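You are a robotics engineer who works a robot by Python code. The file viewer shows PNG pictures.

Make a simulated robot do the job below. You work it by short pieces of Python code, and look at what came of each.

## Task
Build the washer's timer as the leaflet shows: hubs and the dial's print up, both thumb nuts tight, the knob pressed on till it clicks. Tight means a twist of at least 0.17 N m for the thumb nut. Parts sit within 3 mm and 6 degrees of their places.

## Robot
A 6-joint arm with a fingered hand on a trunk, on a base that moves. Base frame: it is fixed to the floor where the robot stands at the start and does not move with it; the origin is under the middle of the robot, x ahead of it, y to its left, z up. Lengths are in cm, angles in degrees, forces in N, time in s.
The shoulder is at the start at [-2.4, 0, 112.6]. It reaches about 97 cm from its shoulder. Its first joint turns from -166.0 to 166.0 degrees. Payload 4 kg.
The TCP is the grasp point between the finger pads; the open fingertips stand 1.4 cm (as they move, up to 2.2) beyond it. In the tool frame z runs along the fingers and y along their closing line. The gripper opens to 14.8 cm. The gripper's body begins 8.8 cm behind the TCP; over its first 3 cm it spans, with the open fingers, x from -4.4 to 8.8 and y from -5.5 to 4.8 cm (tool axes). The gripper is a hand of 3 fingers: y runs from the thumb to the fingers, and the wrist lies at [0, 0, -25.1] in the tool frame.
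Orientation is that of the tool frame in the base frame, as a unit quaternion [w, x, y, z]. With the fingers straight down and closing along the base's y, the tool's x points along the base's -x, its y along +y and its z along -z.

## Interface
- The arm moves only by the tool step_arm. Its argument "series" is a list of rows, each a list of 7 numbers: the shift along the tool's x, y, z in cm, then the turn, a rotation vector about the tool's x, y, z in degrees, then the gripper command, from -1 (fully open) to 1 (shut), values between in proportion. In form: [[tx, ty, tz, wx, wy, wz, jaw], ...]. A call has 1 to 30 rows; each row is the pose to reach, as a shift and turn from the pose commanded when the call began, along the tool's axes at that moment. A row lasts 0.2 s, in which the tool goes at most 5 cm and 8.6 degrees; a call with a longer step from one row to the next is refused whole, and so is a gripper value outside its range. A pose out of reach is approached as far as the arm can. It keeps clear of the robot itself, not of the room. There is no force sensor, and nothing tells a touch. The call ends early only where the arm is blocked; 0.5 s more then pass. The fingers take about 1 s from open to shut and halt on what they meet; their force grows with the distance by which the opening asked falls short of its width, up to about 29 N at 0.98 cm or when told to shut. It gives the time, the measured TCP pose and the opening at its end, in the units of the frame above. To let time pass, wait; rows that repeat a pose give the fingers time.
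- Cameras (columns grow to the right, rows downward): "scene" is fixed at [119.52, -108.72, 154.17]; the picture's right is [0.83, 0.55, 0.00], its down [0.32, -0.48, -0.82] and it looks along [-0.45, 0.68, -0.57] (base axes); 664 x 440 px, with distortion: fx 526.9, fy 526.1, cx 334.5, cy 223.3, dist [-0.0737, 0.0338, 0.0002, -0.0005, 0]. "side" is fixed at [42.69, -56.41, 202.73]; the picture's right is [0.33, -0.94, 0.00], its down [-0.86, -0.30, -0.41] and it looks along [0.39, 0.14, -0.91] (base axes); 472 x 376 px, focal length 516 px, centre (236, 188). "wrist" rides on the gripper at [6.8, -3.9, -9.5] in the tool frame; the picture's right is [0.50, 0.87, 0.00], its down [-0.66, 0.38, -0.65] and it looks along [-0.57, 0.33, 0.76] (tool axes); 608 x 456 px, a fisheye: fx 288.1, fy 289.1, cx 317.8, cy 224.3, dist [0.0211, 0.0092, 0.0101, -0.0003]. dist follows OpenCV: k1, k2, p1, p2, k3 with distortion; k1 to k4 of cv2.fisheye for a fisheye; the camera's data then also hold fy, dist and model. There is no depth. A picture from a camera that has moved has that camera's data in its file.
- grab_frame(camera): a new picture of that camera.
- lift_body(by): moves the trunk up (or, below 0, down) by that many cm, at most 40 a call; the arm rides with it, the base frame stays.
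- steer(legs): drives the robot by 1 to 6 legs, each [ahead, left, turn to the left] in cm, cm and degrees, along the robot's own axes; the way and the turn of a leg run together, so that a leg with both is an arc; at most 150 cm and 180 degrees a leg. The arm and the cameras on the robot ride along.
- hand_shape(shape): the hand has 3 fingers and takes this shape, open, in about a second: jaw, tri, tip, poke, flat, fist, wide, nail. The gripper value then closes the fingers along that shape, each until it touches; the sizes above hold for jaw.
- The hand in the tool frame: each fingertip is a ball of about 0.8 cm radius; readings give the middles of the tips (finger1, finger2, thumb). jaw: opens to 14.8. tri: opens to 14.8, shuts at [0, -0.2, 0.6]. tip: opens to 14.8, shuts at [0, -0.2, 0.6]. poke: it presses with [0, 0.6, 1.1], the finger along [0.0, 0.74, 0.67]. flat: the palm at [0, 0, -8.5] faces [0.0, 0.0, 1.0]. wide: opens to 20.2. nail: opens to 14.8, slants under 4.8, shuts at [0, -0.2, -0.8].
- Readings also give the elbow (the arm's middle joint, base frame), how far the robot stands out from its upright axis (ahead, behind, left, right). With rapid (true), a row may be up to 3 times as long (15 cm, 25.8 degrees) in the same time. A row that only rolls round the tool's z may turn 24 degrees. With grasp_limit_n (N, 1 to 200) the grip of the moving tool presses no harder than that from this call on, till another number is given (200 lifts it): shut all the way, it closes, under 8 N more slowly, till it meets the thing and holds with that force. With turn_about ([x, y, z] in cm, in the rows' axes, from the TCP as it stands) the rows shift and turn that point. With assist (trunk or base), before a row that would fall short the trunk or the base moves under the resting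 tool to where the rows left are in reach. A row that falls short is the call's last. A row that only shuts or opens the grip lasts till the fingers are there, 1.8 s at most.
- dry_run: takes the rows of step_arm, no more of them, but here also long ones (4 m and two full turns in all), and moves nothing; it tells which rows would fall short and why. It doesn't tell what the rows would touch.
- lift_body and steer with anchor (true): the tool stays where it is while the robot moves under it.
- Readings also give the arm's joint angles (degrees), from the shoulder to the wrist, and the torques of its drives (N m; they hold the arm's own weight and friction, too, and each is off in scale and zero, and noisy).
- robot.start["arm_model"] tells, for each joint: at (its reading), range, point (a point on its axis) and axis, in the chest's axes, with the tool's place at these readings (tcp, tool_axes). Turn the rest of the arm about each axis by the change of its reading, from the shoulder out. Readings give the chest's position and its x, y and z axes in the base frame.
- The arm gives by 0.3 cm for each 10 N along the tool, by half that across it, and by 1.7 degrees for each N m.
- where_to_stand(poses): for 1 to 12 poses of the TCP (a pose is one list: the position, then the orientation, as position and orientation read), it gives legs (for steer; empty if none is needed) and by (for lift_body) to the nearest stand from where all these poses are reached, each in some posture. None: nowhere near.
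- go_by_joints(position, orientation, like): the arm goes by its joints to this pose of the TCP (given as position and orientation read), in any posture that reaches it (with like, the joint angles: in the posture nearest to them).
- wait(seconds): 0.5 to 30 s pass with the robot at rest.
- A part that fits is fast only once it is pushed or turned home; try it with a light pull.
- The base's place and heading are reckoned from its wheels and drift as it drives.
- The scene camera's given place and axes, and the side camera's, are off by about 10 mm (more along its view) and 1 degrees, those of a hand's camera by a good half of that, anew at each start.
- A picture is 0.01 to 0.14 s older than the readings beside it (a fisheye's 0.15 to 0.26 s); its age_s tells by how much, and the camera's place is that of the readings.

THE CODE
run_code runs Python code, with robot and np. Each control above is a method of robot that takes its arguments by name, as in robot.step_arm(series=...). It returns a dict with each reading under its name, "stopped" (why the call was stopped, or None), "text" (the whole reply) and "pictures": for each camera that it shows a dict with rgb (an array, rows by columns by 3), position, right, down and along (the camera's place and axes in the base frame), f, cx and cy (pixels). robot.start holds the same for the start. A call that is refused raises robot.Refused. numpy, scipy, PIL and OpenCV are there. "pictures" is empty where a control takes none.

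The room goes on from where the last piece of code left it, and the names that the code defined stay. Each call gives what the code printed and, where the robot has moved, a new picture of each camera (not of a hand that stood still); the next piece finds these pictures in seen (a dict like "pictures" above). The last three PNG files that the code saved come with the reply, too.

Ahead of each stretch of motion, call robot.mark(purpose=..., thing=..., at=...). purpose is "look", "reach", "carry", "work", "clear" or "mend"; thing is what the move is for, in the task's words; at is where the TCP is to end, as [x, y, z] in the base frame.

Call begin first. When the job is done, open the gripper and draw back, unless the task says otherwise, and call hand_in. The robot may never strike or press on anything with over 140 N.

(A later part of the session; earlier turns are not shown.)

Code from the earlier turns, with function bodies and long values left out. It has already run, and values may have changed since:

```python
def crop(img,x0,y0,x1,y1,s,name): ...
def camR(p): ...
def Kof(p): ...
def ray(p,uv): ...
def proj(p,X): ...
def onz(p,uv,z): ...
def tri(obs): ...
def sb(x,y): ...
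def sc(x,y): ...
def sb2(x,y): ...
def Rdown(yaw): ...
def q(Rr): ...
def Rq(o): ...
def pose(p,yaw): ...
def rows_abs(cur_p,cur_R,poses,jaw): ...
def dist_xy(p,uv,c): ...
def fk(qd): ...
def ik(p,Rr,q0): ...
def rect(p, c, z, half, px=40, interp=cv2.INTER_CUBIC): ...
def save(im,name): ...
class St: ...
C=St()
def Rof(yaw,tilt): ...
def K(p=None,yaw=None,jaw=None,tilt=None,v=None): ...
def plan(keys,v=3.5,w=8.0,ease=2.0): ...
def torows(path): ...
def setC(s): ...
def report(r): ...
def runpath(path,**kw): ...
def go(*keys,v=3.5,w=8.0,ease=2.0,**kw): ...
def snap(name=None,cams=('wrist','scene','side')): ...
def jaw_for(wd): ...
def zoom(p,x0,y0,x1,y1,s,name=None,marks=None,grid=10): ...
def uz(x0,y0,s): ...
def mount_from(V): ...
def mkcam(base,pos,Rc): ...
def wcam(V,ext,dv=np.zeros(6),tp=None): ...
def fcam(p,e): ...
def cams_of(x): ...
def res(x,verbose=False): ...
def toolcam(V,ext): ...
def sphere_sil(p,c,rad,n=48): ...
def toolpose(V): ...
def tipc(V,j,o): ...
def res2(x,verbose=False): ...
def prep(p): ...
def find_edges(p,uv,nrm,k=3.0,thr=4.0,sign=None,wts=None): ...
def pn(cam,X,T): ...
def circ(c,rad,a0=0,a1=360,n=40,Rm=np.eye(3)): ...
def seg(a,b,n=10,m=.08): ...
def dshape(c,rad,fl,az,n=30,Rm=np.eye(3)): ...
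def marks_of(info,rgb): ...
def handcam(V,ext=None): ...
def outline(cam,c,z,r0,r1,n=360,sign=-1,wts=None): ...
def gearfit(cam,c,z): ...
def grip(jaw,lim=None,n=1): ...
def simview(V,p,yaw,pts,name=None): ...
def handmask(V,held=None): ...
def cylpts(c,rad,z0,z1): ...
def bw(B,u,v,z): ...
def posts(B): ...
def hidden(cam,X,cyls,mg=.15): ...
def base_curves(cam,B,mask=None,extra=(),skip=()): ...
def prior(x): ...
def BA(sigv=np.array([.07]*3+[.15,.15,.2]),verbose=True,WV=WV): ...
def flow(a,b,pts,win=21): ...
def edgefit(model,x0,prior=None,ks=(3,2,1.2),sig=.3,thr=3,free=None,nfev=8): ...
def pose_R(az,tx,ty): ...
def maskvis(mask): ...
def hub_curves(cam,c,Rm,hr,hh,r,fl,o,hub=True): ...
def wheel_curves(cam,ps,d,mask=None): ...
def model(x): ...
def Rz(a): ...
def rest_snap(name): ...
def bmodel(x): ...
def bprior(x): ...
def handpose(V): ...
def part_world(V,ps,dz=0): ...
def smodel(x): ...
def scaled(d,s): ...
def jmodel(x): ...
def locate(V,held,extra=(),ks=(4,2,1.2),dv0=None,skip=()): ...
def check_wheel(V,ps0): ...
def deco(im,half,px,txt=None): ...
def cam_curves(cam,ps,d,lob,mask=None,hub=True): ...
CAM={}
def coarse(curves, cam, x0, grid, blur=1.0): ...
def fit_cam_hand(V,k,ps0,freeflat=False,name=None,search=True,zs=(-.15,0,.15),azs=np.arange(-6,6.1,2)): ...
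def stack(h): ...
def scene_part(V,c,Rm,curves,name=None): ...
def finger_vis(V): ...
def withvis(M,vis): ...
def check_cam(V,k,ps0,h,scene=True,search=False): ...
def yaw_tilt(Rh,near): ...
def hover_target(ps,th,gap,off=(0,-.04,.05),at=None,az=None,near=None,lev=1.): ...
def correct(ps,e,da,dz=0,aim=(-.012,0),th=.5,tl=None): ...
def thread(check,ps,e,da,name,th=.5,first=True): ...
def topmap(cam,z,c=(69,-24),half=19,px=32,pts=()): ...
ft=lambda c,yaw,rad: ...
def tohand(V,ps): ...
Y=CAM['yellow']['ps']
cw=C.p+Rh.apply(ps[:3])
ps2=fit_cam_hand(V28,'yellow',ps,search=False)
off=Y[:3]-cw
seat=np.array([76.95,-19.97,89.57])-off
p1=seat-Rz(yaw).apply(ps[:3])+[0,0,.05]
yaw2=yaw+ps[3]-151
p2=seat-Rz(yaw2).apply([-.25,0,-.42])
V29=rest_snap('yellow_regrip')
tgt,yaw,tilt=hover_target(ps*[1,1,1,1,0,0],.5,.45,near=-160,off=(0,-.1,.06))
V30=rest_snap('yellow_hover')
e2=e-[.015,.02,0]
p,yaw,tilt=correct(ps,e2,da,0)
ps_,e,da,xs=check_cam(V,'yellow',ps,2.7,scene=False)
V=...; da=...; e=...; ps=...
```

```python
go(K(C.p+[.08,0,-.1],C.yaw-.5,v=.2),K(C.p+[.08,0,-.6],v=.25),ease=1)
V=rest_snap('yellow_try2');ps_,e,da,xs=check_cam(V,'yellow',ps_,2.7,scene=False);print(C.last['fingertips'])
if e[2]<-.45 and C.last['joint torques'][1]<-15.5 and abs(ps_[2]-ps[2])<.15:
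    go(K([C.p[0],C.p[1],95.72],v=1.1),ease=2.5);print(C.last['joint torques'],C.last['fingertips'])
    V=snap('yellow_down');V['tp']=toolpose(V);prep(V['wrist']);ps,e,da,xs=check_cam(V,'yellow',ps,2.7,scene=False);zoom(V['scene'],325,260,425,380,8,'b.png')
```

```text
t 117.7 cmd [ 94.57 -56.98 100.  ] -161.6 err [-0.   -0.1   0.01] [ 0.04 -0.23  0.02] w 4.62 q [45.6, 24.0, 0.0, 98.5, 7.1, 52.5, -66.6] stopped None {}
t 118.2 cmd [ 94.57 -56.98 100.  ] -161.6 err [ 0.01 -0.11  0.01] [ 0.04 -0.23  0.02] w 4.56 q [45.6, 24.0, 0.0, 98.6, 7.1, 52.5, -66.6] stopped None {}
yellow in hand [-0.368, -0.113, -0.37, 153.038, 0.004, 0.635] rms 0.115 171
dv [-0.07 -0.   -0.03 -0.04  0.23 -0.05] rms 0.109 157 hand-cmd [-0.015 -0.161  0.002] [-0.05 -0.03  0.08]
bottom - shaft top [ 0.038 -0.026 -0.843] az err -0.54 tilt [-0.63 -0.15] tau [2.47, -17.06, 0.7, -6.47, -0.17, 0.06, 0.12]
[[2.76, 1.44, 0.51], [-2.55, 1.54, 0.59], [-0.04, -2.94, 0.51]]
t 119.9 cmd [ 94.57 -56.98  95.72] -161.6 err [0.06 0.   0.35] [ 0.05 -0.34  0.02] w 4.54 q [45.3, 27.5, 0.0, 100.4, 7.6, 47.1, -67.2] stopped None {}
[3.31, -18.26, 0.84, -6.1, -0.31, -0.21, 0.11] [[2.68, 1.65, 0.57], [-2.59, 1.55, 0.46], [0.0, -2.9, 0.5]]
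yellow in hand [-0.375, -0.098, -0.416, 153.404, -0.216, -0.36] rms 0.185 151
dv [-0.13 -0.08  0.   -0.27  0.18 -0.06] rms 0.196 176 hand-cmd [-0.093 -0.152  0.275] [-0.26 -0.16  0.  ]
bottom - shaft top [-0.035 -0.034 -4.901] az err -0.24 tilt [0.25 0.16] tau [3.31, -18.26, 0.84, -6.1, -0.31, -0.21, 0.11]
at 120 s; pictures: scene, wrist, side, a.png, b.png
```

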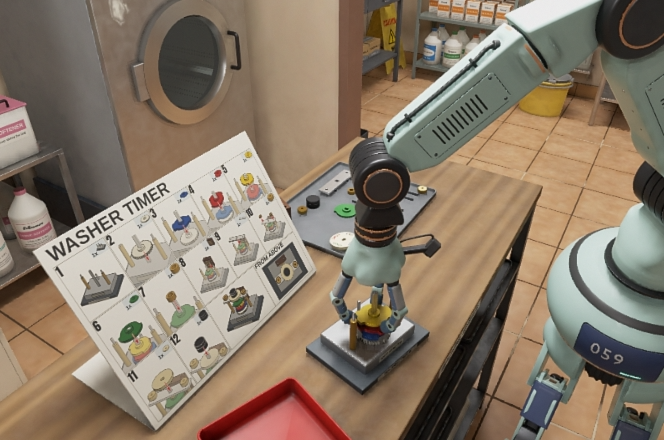

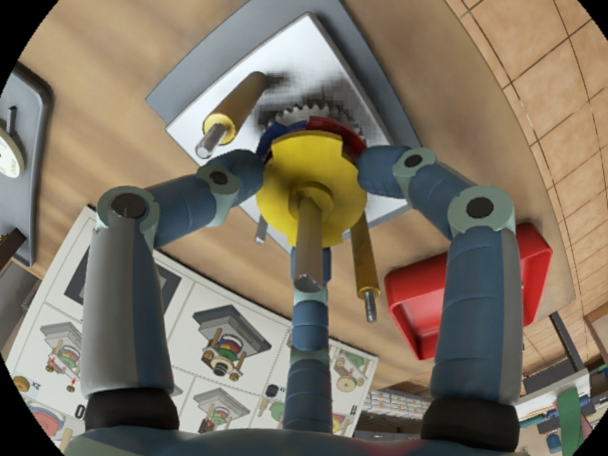

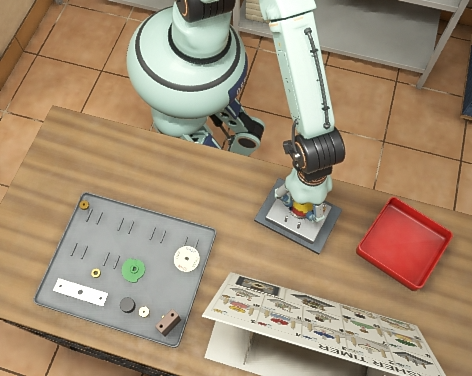

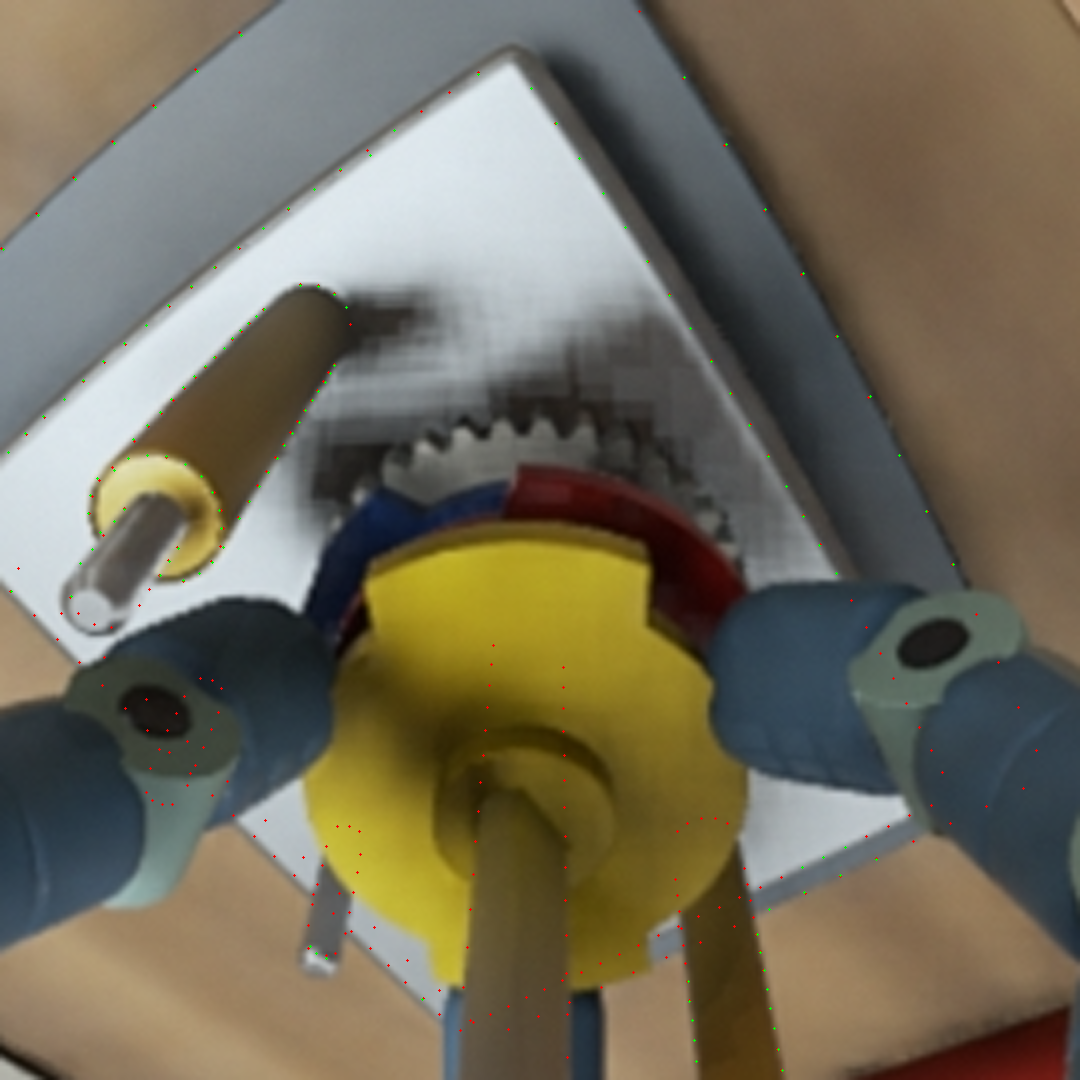

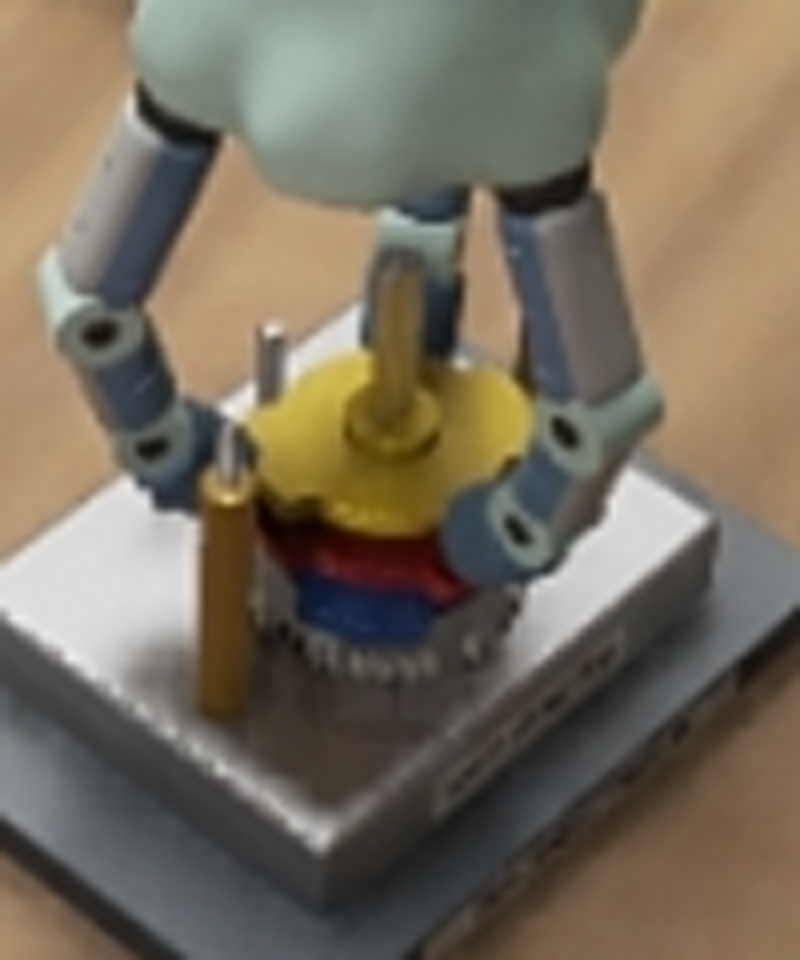

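```python
go(K(C.p+[0,0,-.22],v=.3),ease=1);print(C.last['joint torques'])
robot.mark(purpose="clear",thing="yellow cam",at=[94.6,-57,101.9])
grip(jaw_for(6.1))
go(K([94.6,-57,101.9],v=2.5))
Ve=snap('yellow_seated')
G=CAM['green']['ps'];pG=G[:3]-Rz(-218.3).apply([-.29,.28,-1.13])-np.array([.2,-.05,.12]);print(pG)
robot.mark(purpose="reach",thing="green cam",at=[float(v) for v in pG])
go(K([89.5,-50.5,103.3],-175),K(pG+[3,-4,8],-212,v=4),K(pG+[0,0,2.2],-218.3,v=2.5))
V31=rest_snap('green_pre');print(C.last['fingertips'],C.last['joint torques'])
ps0=tohand(V31,np.r_[G[:3],99.7,0,0]);ps=fit_cam_hand(V31,'green',ps0,freeflat=True)
zoom(Ve['wrist'],180,0,450,270,4,'b.png');zoom(V31['wrist'],190,80,440,330,5,'a.png');
```

```text
t 120.7 cmd [ 94.57 -56.98  95.5 ] -161.6 err [0.01 0.01 0.2 ] [ 0.04 -0.23  0.02] w 4.54 q [45.3, 27.8, 0.0, 100.6, 7.7, 46.7, -67.2] stopped None {}
[2.81, -17.86, 0.77, -6.06, -0.21, -0.04, 0.11]
t 121.7 cmd [ 94.57 -56.98  95.5 ] -161.6 err [0.01 0.02 0.2 ] [ 0.04 -0.23  0.02] w 6.08 q [45.3, 27.8, 0.0, 100.6, 7.7, 46.7, -67.2] stopped None {}
[[3.45, 1.86, 0.6], [-3.24, 1.86, 0.63], [-0.07, -3.79, 0.62]]
t 123.0 cmd [ 94.6 -57.  101.9] -161.6 err [0.05 0.19 0.14] [ 0.04 -0.23  0.02] w 6.11 q [46.0, 22.1, 0.0, 98.0, 6.9, 54.9, -66.6] stopped None {}
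[ 68.09995463 -26.03334596  89.8868476 ]
t 126.5 cmd [ 68.1  -26.03  92.09] -218.3 err [ 0.02 -0.02  0.08] [-0.11  0.04  0.02] w 6.11 q [85.8, 49.0, 0.0, 75.5, 9.3, 55.4, -51.3] stopped None {}
t 127.0 cmd [ 68.1  -26.03  92.09] -218.3 err [ 0.02 -0.04  0.08] [-0.11  0.04  0.02] w 6.11 q [85.8, 48.9, 0.0, 75.5, 9.3, 55.4, -51.3] stopped None {}
[[3.45, 1.86, 0.6], [-3.24, 1.86, 0.63], [-0.07, -3.79, 0.62]] [3.74, -22.5, 0.5, -6.43, -0.19, 0.05, 0.14]
green in hand [-0.259, 0.171, -3.475, -41.621, -0.177, -0.314] rms 0.182 156
  D alone r,fl,daz,dx,dy [ 0.527  0.272  2.206  0.007 -0.004]
at 127 s; pictures: scene, wrist, side, b.png, a.png
```

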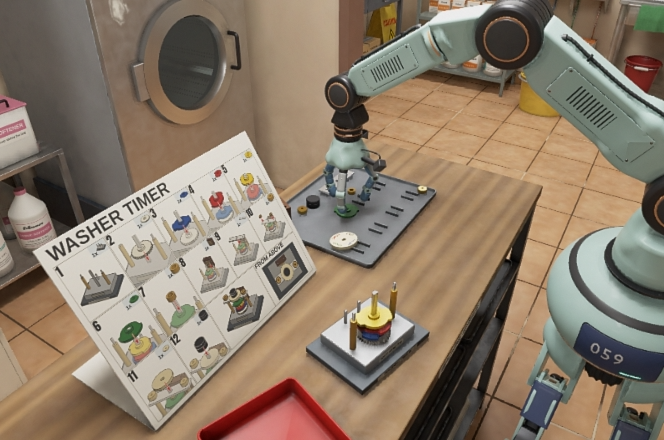

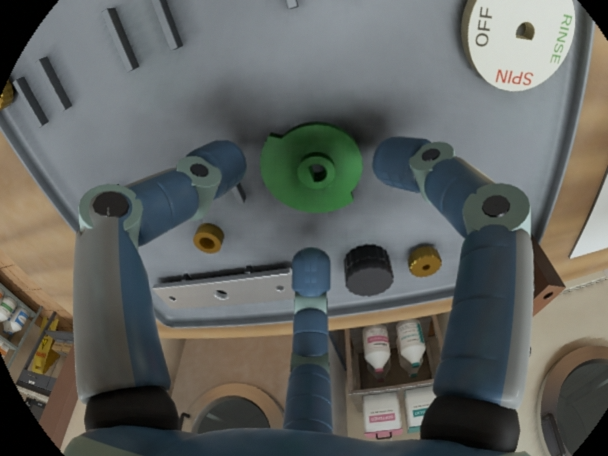

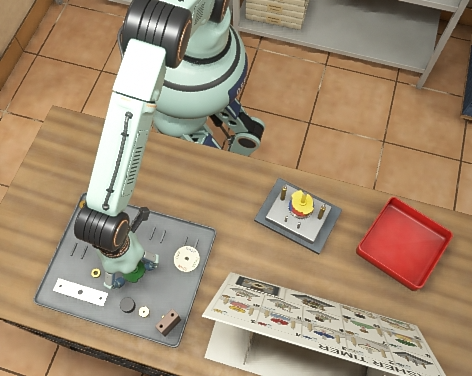

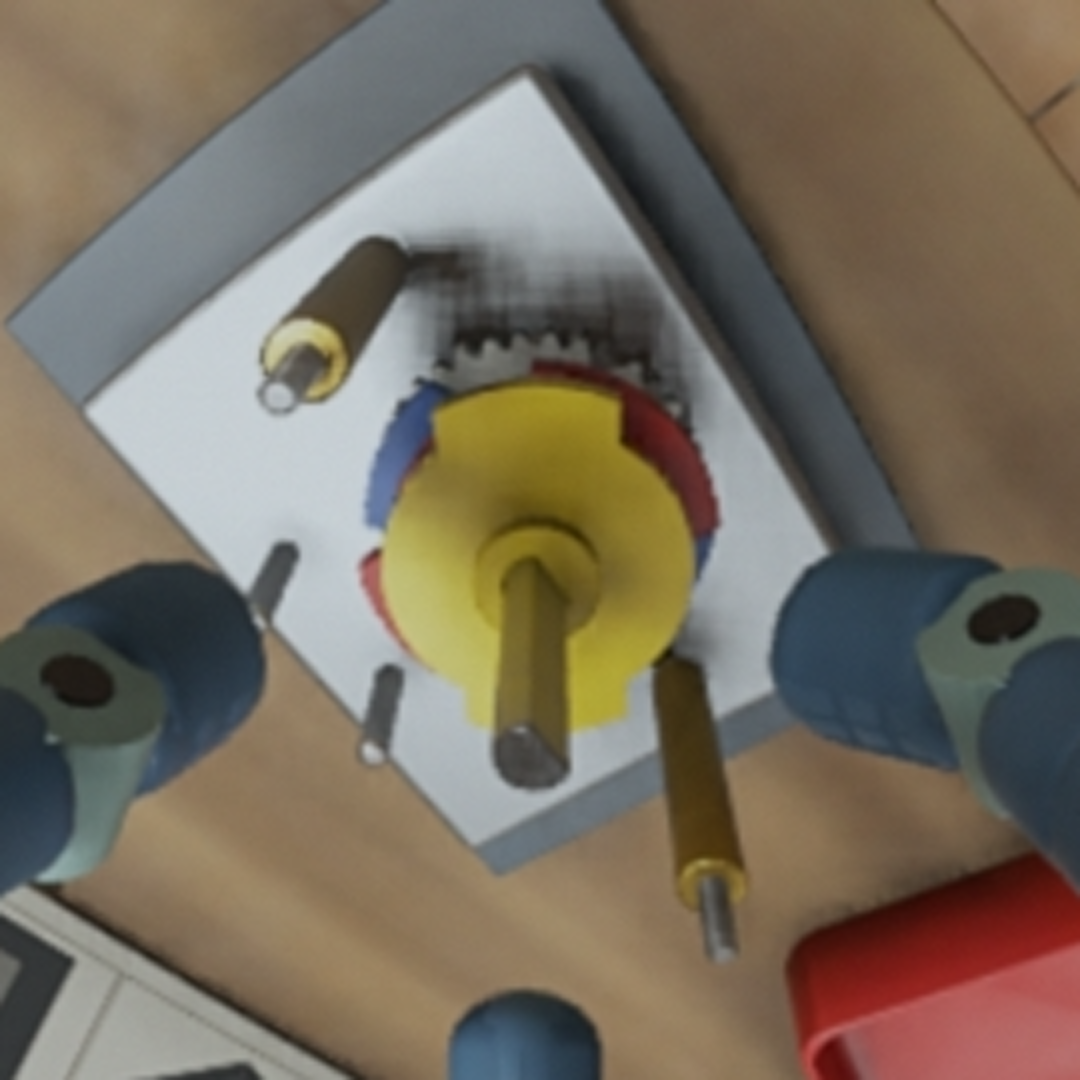

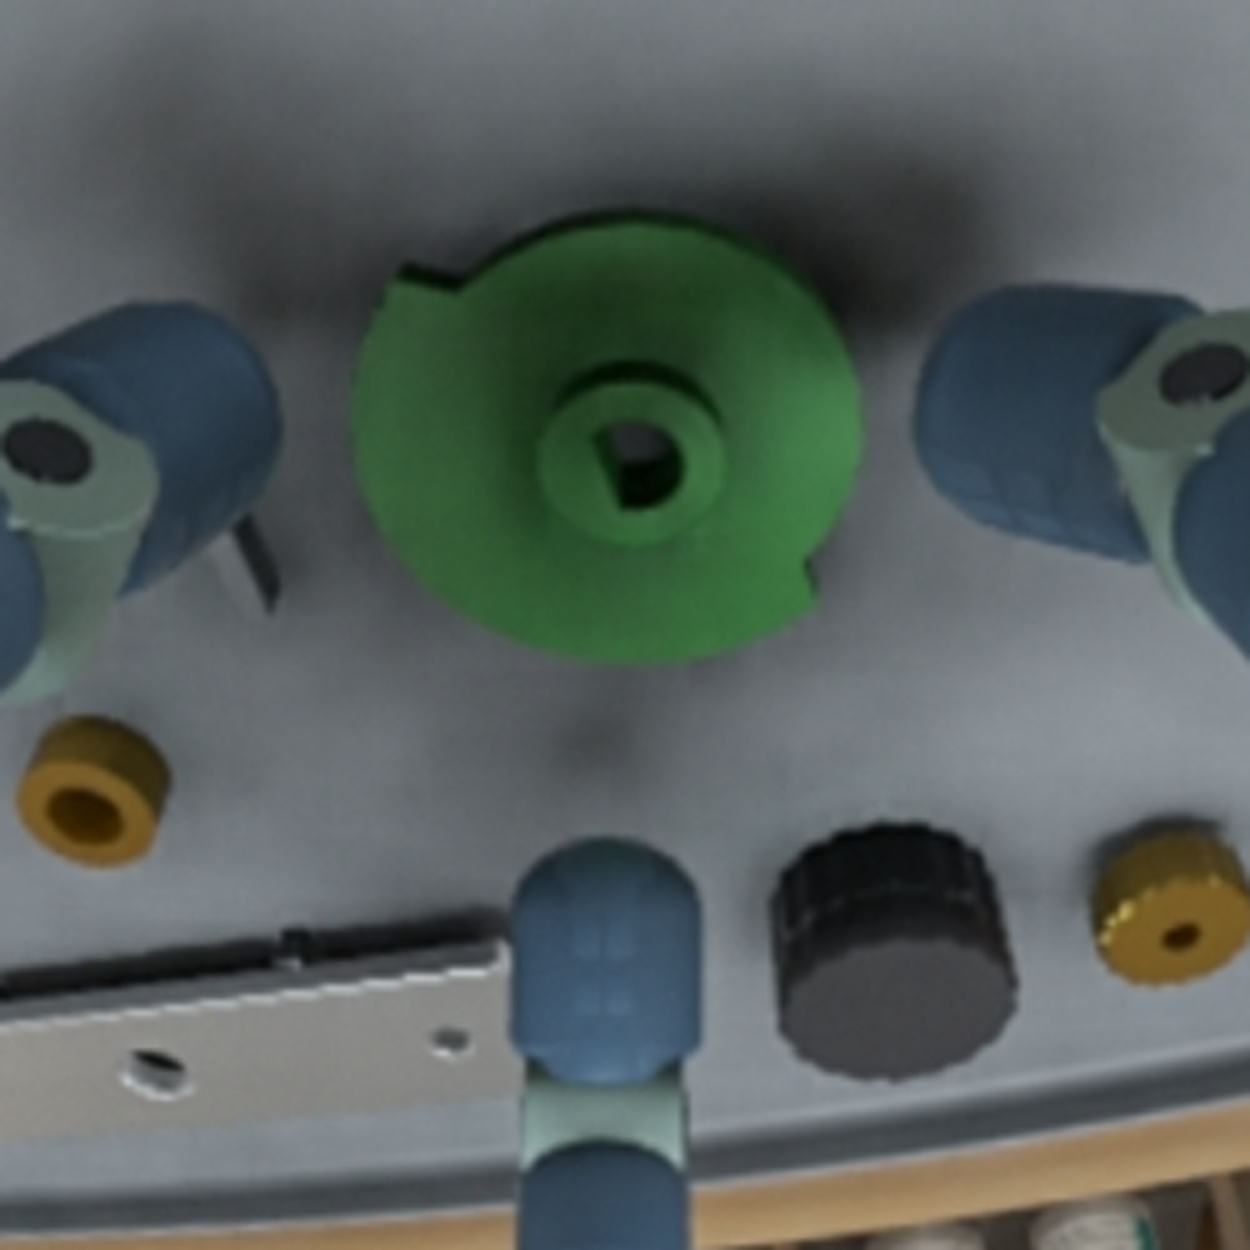

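```python
d=Rz(C.yaw).apply([ps[0]+.3,ps[1]-.22,0]);p=C.p+d
go(K(p+[0,0,-2.2],v=.8),K(p+[0,0,-2.5],jaw=jaw_for(5.5),v=.3),ease=1.5);print(C.last['joint torques'])
grip(1,6);print(C.last['joint torques'])
V=snap('green_closed');prep(V['wrist']);ps=fit_cam_hand(V,'green',np.array([-.3,.22,-1.1,ps[3],0,0]),name='a.png')
robot.mark(purpose="carry",thing="green cam",at=[95.2,-57,97.3])
go(K(C.p+[0,0,1.3],v=.6),ease=1)
V32=rest_snap('green_lift');print(C.last['fingertips'],C.last['joint torques']);ps2=fit_cam_hand(V32,'green',ps,name='b.png',zs=(-1.2,-.9,-.6,-.3,-.15,0,.15))
```

```text
t 128.6 cmd [ 68.1  -25.97  89.59] -218.3 err [0.18 0.03 0.28] [-0.11  0.04  0.02] w 5.37 q [85.7, 50.7, 0.0, 76.3, 9.7, 52.8, -51.8] stopped None {}
[3.65, -18.58, 0.96, -5.4, -0.29, -0.09, 0.19]
t 129.3 cmd [ 68.1  -25.97  89.59] -218.3 err [0.2  0.04 0.33] [ 0.07 -0.15  0.02] w 4.55 q [85.6, 50.7, 0.0, 76.3, 9.4, 52.9, -51.5] stopped None {}
[[2.93, 1.75, 0.52], [-2.81, 1.64, 0.61], [0.04, -3.02, 0.62]]
[2.57, -19.06, 0.76, -5.54, 0.08, -0.2, 0.17]
green in hand [-0.296, 0.304, -1.14, -42.128, -0.099, 0.061] rms 0.118 134
t 130.6 cmd [ 68.1  -25.97  90.89] -218.3 err [0.07 0.03 0.27] [-0.15 -0.07 -0.13] w 4.1 q [85.8, 49.6, 0.0, 76.2, 9.5, 54.0, -51.6] stopped None {}
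t 131.1 cmd [ 68.1  -25.97  90.89] -218.3 err [ 0.09 -0.    0.24] [-0.15 -0.07 -0.13] w 3.72 q [85.8, 49.7, 0.0, 76.2, 9.5, 54.0, -51.6] stopped None {}
[[1.76, 1.1, 0.28], [-1.7, 0.98, 0.3], [0.02, -2.23, 0.42]] [3.99, -22.35, 0.75, -6.34, -0.17, 0.08, 0.16]
green in hand [0.351, 0.29, -2.275, -42.935, -0.256, 0.122] rms 0.184 122
at 132 s; pictures: scene, wrist, side, a.png, b.png
```

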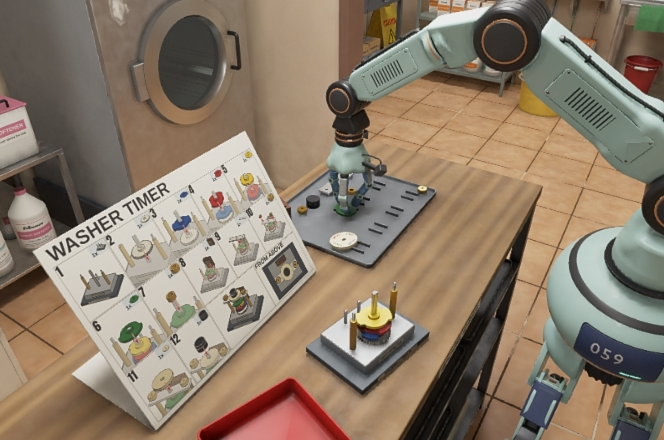

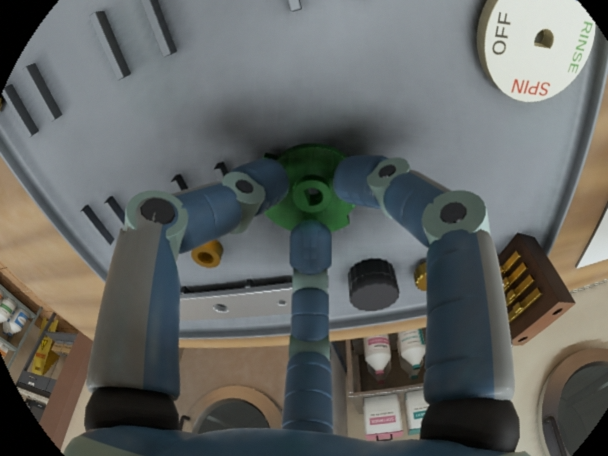

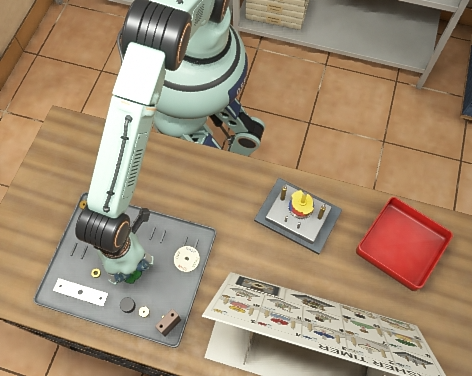

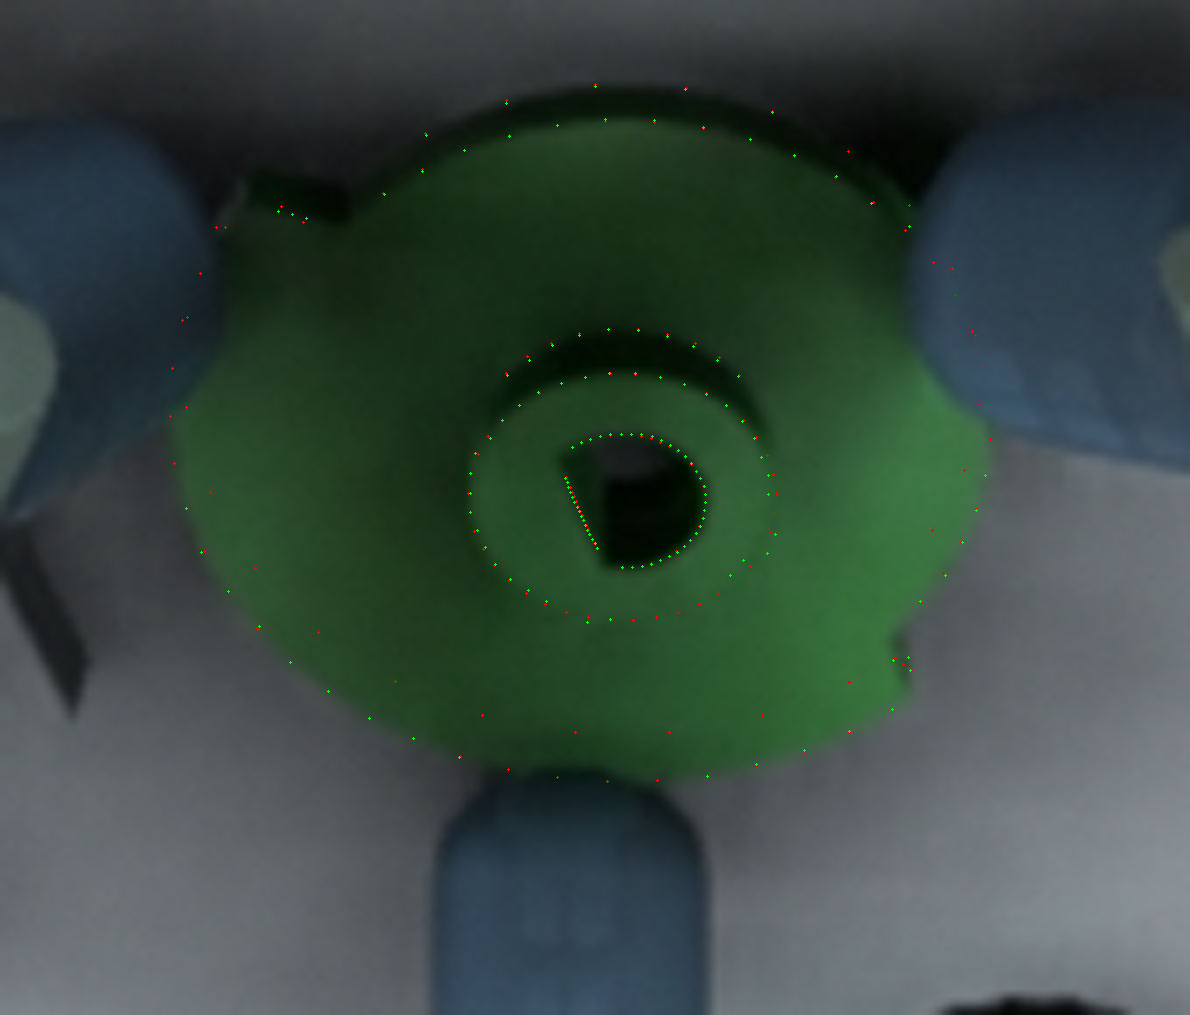

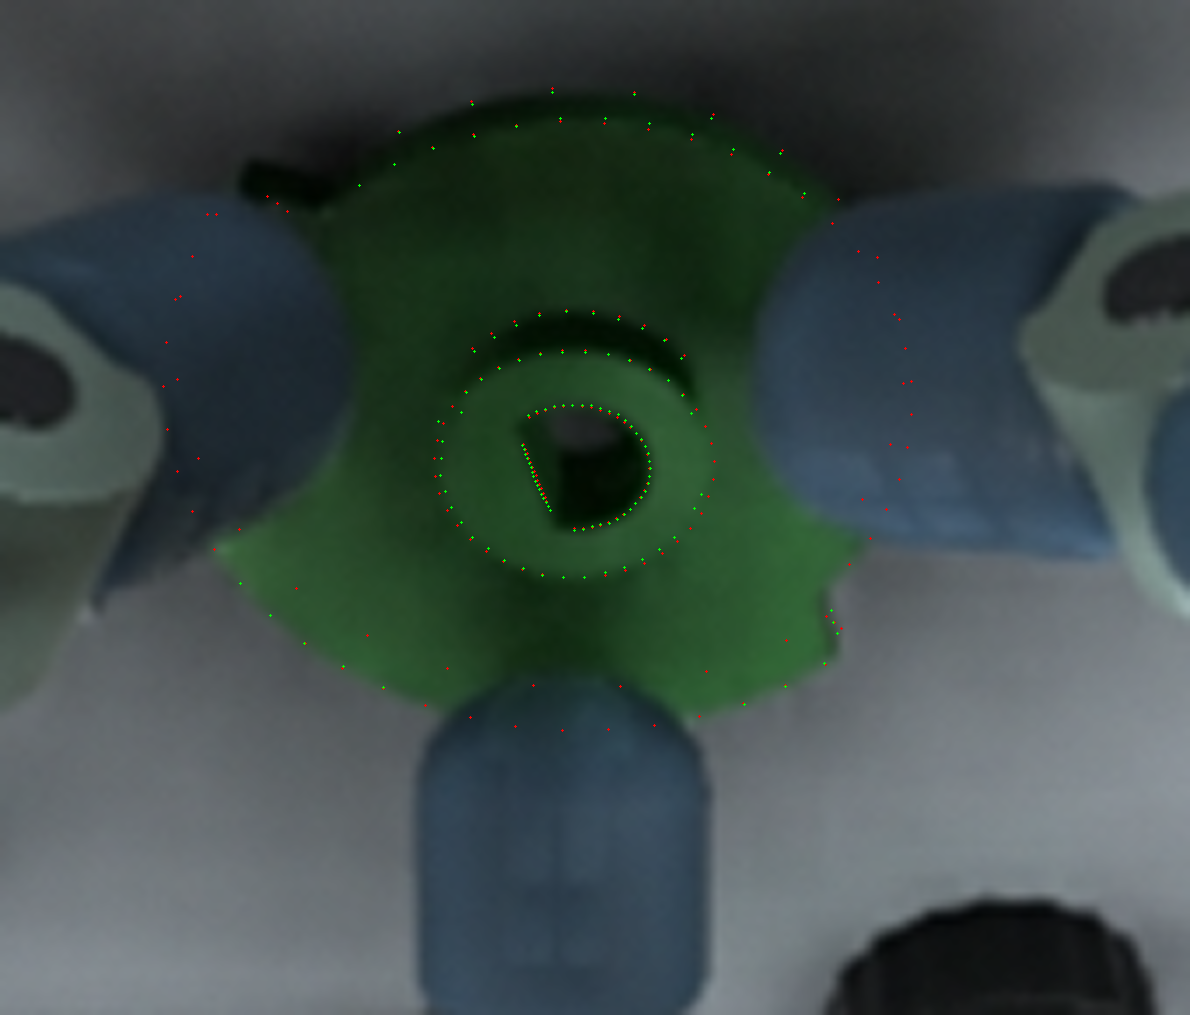

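```python
robot.mark(purpose="mend",thing="green cam",at=[67.6,-25.6,89.7])
d=Rz(C.yaw).apply([ps2[0]+.3,ps2[1]-.22,0]);p=C.p+d
C.jaw=jaw_for(3.7)
go(K(p,C.yaw-.7,jaw_for(6.1),v=.4),ease=1,grasp_limit_n=14)
go(K([p[0],p[1],89.95],v=.5),K([p[0],p[1],89.7],jaw=jaw_for(5.5),v=.25),ease=1);print(C.last['joint torques'],C.last['fingertips'])
grip(1,14);print(C.last['joint torques'])
V33=rest_snap('green_closed2');print(C.last['fingertips'],C.last['joint torques']);ps=fit_cam_hand(V33,'green',np.array([-.4,.25,-1.15,-42,0,0]),name='a.png')
```

```text
t 133.2 cmd [ 67.54 -25.62  90.89] -219.0 err [0.15 0.05 0.01] [-0.15 -0.07 -0.26] w 5.95 q [86.2, 50.7, 0.0, 74.4, 9.4, 54.9, -50.8] stopped None {}
t 134.5 cmd [ 67.54 -25.62  89.7 ] -219.0 err [0.15 0.17 0.17] [-0.11  0.04 -0.26] w 5.56 q [86.1, 51.6, 0.0, 74.7, 9.6, 53.6, -51.0] stopped None {}
[4.08, -21.53, 0.72, -5.56, -0.07, -0.06, 0.11] [[2.95, 1.63, 0.53], [-2.98, 1.7, 0.48], [-0.1, -3.66, 0.48]]
t 135.4 cmd [ 67.54 -25.62  89.7 ] -219.0 err [0.14 0.11 0.3 ] [-0.07  0.15 -0.26] w 4.52 q [86.1, 51.5, 0.0, 74.7, 9.5, 53.6, -51.0] stopped None {}
[[2.65, 1.53, 0.62], [-2.6, 1.49, 0.6], [0.0, -2.95, 0.65]]
[3.71, -19.82, 0.85, -5.55, -0.1, 0.25, 0.12]
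t 135.9 cmd [ 67.54 -25.62  89.7 ] -219.0 err [-0.02  0.18  0.43] [-0.11  0.04 -0.15] w 4.27 q [86.1, 51.4, 0.0, 74.6, 9.4, 53.8, -50.9] stopped None {}
[[2.32, 1.46, 0.49], [-2.47, 1.34, 0.44], [-0.07, -2.48, 0.52]] [3.56, -18.0, 0.7, -4.32, -0.31, 0.31, 0.24]
green in hand [-0.241, 0.206, -1.29, -43.542, -0.269, 0.218] rms 0.134 125
at 136 s; pictures: scene, wrist, side, a.png
```

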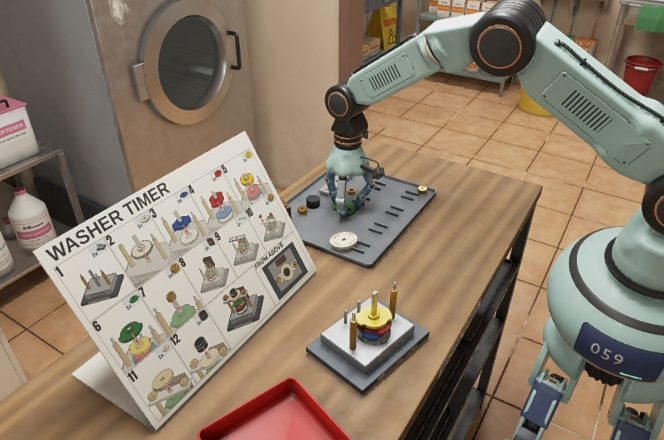

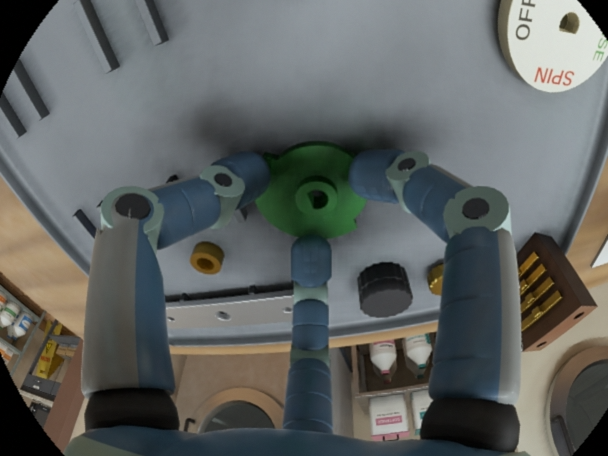

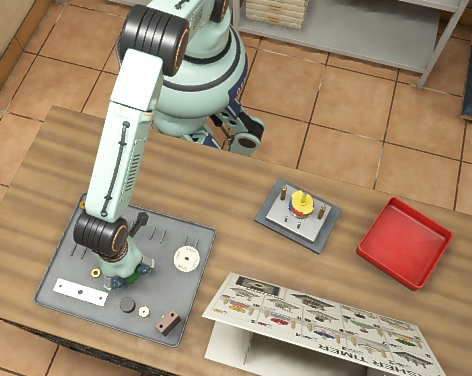

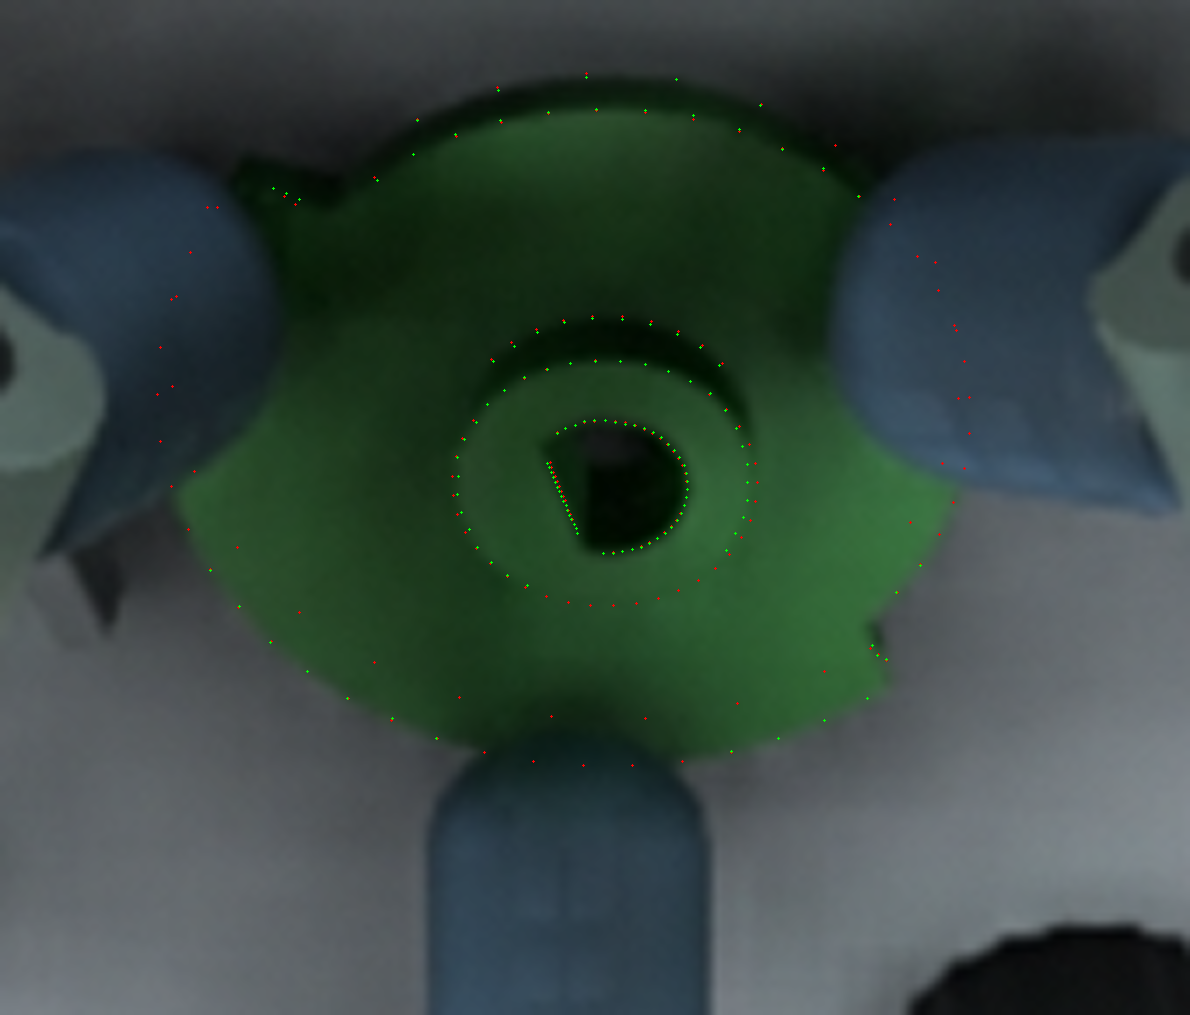

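```python
robot.mark(purpose="carry",thing="green cam",at=[95.2,-57,97.3])
go(K(C.p+[0,0,1.6],v=.5),ease=1)
V34=rest_snap('green_lift2');print(C.last['fingertips'],C.last['joint torques']);ps2=fit_cam_hand(V34,'green',ps,name='b.png',zs=(-1.5,-1.2,-.9,-.6,-.3,-.15,0,.15))
```

```text
t 137.2 cmd [ 67.54 -25.62  91.3 ] -219.0 err [ 0.24  0.14 -0.03] [-0.15 -0.07 -0.26] w 4.05 q [86.3, 50.3, 0.0, 74.7, 9.4, 55.0, -50.9] stopped None {}
t 137.7 cmd [ 67.54 -25.62  91.3 ] -219.0 err [ 0.24  0.13 -0.03] [-0.15 -0.07 -0.26] w 4.05 q [86.3, 50.3, 0.0, 74.6, 9.4, 55.0, -50.8] stopped None {}
[[2.31, 1.33, 0.53], [-2.49, 1.2, 0.42], [-0.08, -2.59, 0.47]] [4.02, -22.37, 0.89, -6.68, -0.17, 0.05, 0.16]
green in hand [-0.182, 0.099, -1.346, -39.574, -0.125, 0.267] rms 0.158 119
at 138 s; pictures: scene, wrist, side, b.png
```

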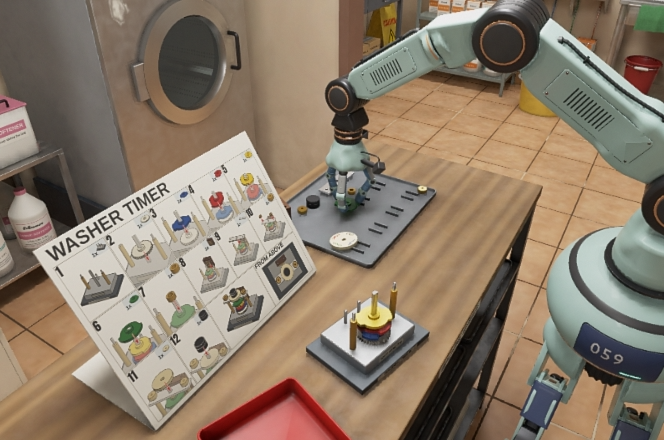

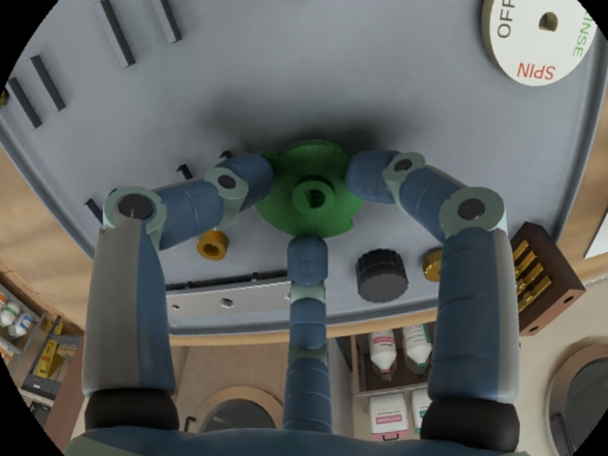

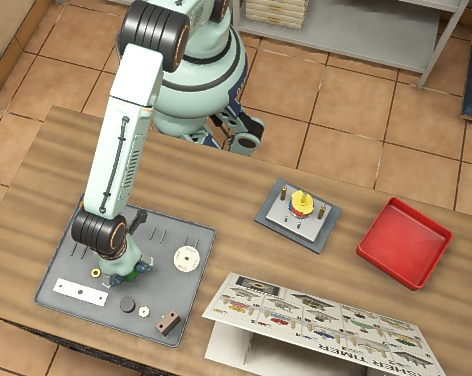

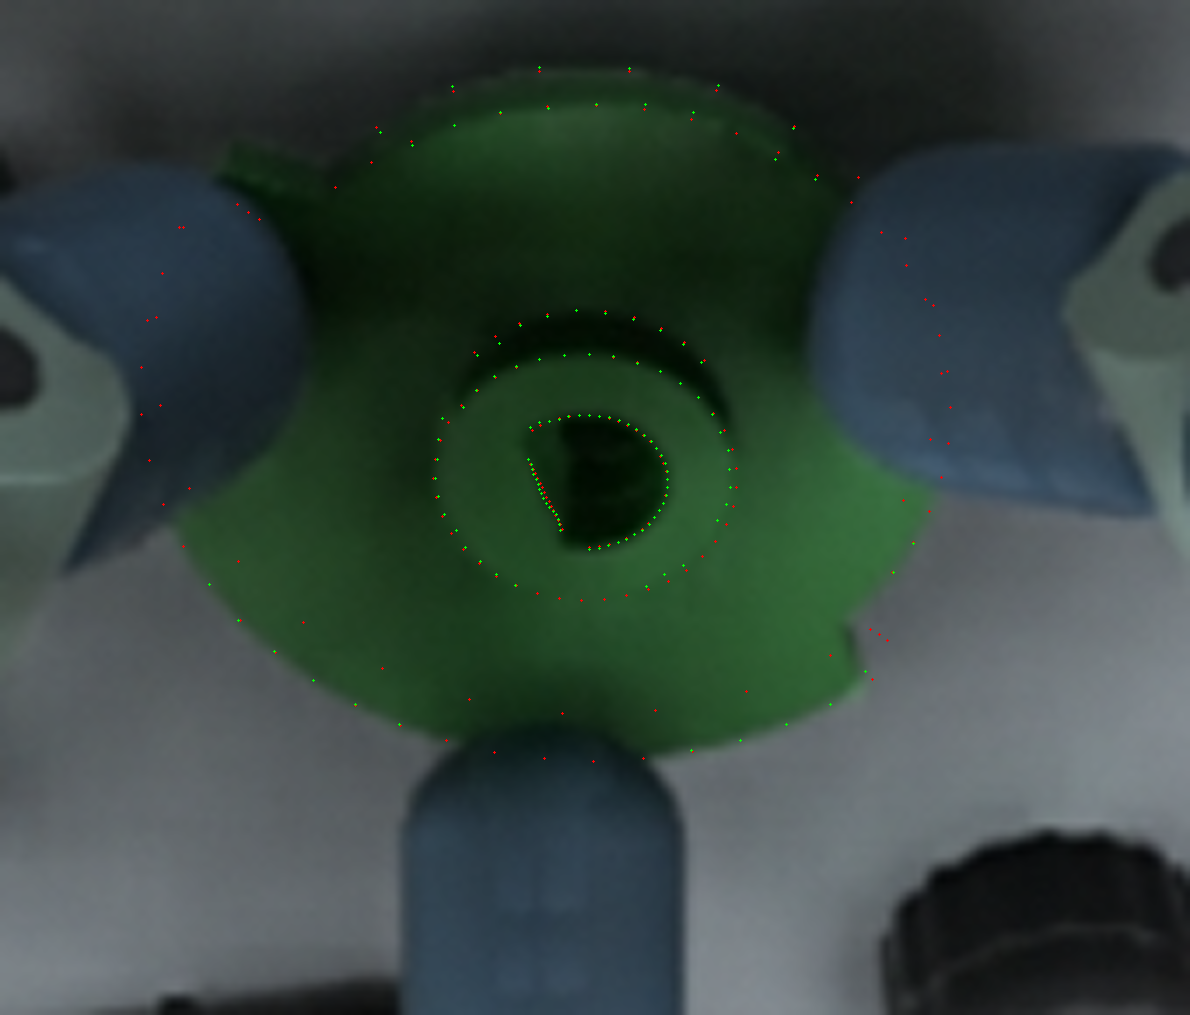

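```python
def cam_curves(cam,ps,d,lob,mask=None,hub=True):
    c=np.array(ps[:3]);Rm=pose_R(*ps[3:6]);rb,rl,hr,hh,r,fl,th=d;o=dict(vis=maskvis(mask)) if mask is not None else {}
    dd=Rm.T@(cam['position']-c);out=[];L=list(lob)+[lob[0]+360];u=lambda a:Rm@np.array([np.cos(np.radians(a)),np.sin(np.radians(a)),0])
    for i in range(len(lob)):
        rad=rl if i%2==0 else rb;mg=3 if i%2==0 else 8;n=24 if len(lob)>2 else 48
        out.append((cam,*circ(c,rad,L[i]+mg,L[i+1]-mg,n,Rm),dict(o)))
        def vis(cam,X,uv,rad=rad):
            q_=(X-c)@Rm;ok=((dd[:2]-q_[:,:2])*q_[:,:2]).sum(1)/rad/np.linalg.norm(dd-q_,axis=1)>.3
            return ok&(maskvis(mask)(cam,X,uv) if mask is not None else True)
        out.append((cam,*circ(c-Rm[:,2]*th,rad,L[i]+mg+3,L[i+1]-mg-3,12,Rm),dict(vis=vis,w=.4)))
        sg=-1 if i%2==0 else 1
        out.append((cam,*seg(c+rb*u(L[i]+sg*2.),c+rl*u(L[i]-sg*1.),3 if len(lob)>2 else 8,.3),dict(o)))
    return out+hub_curves(cam,c,Rm,hr,hh,r,fl,o)
ps2=fit_cam_hand(V34,'green',ps2*[1,1,1,0,1,1]+[0,0,0,-44,0,0],search=False,freeflat=True)
go(K(C.p+[1.5,-.3,.7],-235,v=1.5),K([77.6,-27.8,92],-300),v=2,w=7,ease=2.5)
V35=rest_snap('green_mid');print(C.last['fingertips']);ps=fit_cam_hand(V35,'green',ps2,name='a.png',freeflat=True,azs=(-2,0,2))
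```

```text
green in hand [-0.181, 0.099, -1.347, -43.708, -0.154, 0.217] rms 0.164 160
  D alone r,fl,daz,dx,dy [5.20e-01 2.77e-01 3.66e+00 1.00e-03 0.00e+00]
t 141.0 cmd [ 77.6 -27.8  92. ] -300.0 err [0.24 0.07 0.11] [ 0.11 -0.2  -0.16] w 4.05 q [82.8, 36.6, 0.0, 99.8, 10.8, 43.3, 30.8] stopped None {}
t 141.5 cmd [ 77.6 -27.8  92. ] -300.0 err [0.22 0.07 0.11] [ 0.27 -0.24  0.  ] w 4.05 q [82.9, 36.7, 0.0, 99.7, 10.8, 43.4, 30.7] stopped None {}
[[2.31, 1.33, 0.53], [-2.49, 1.2, 0.42], [-0.08, -2.59, 0.47]]
green in hand [-0.208, 0.088, -1.322, -43.825, 0.03, 0.34] rms 0.145 166
  D alone r,fl,daz,dx,dy [ 5.180e-01  3.200e-01 -8.218e+00 -3.000e-03  8.000e-03]
at 142 s; pictures: scene, wrist, side, a.png
```

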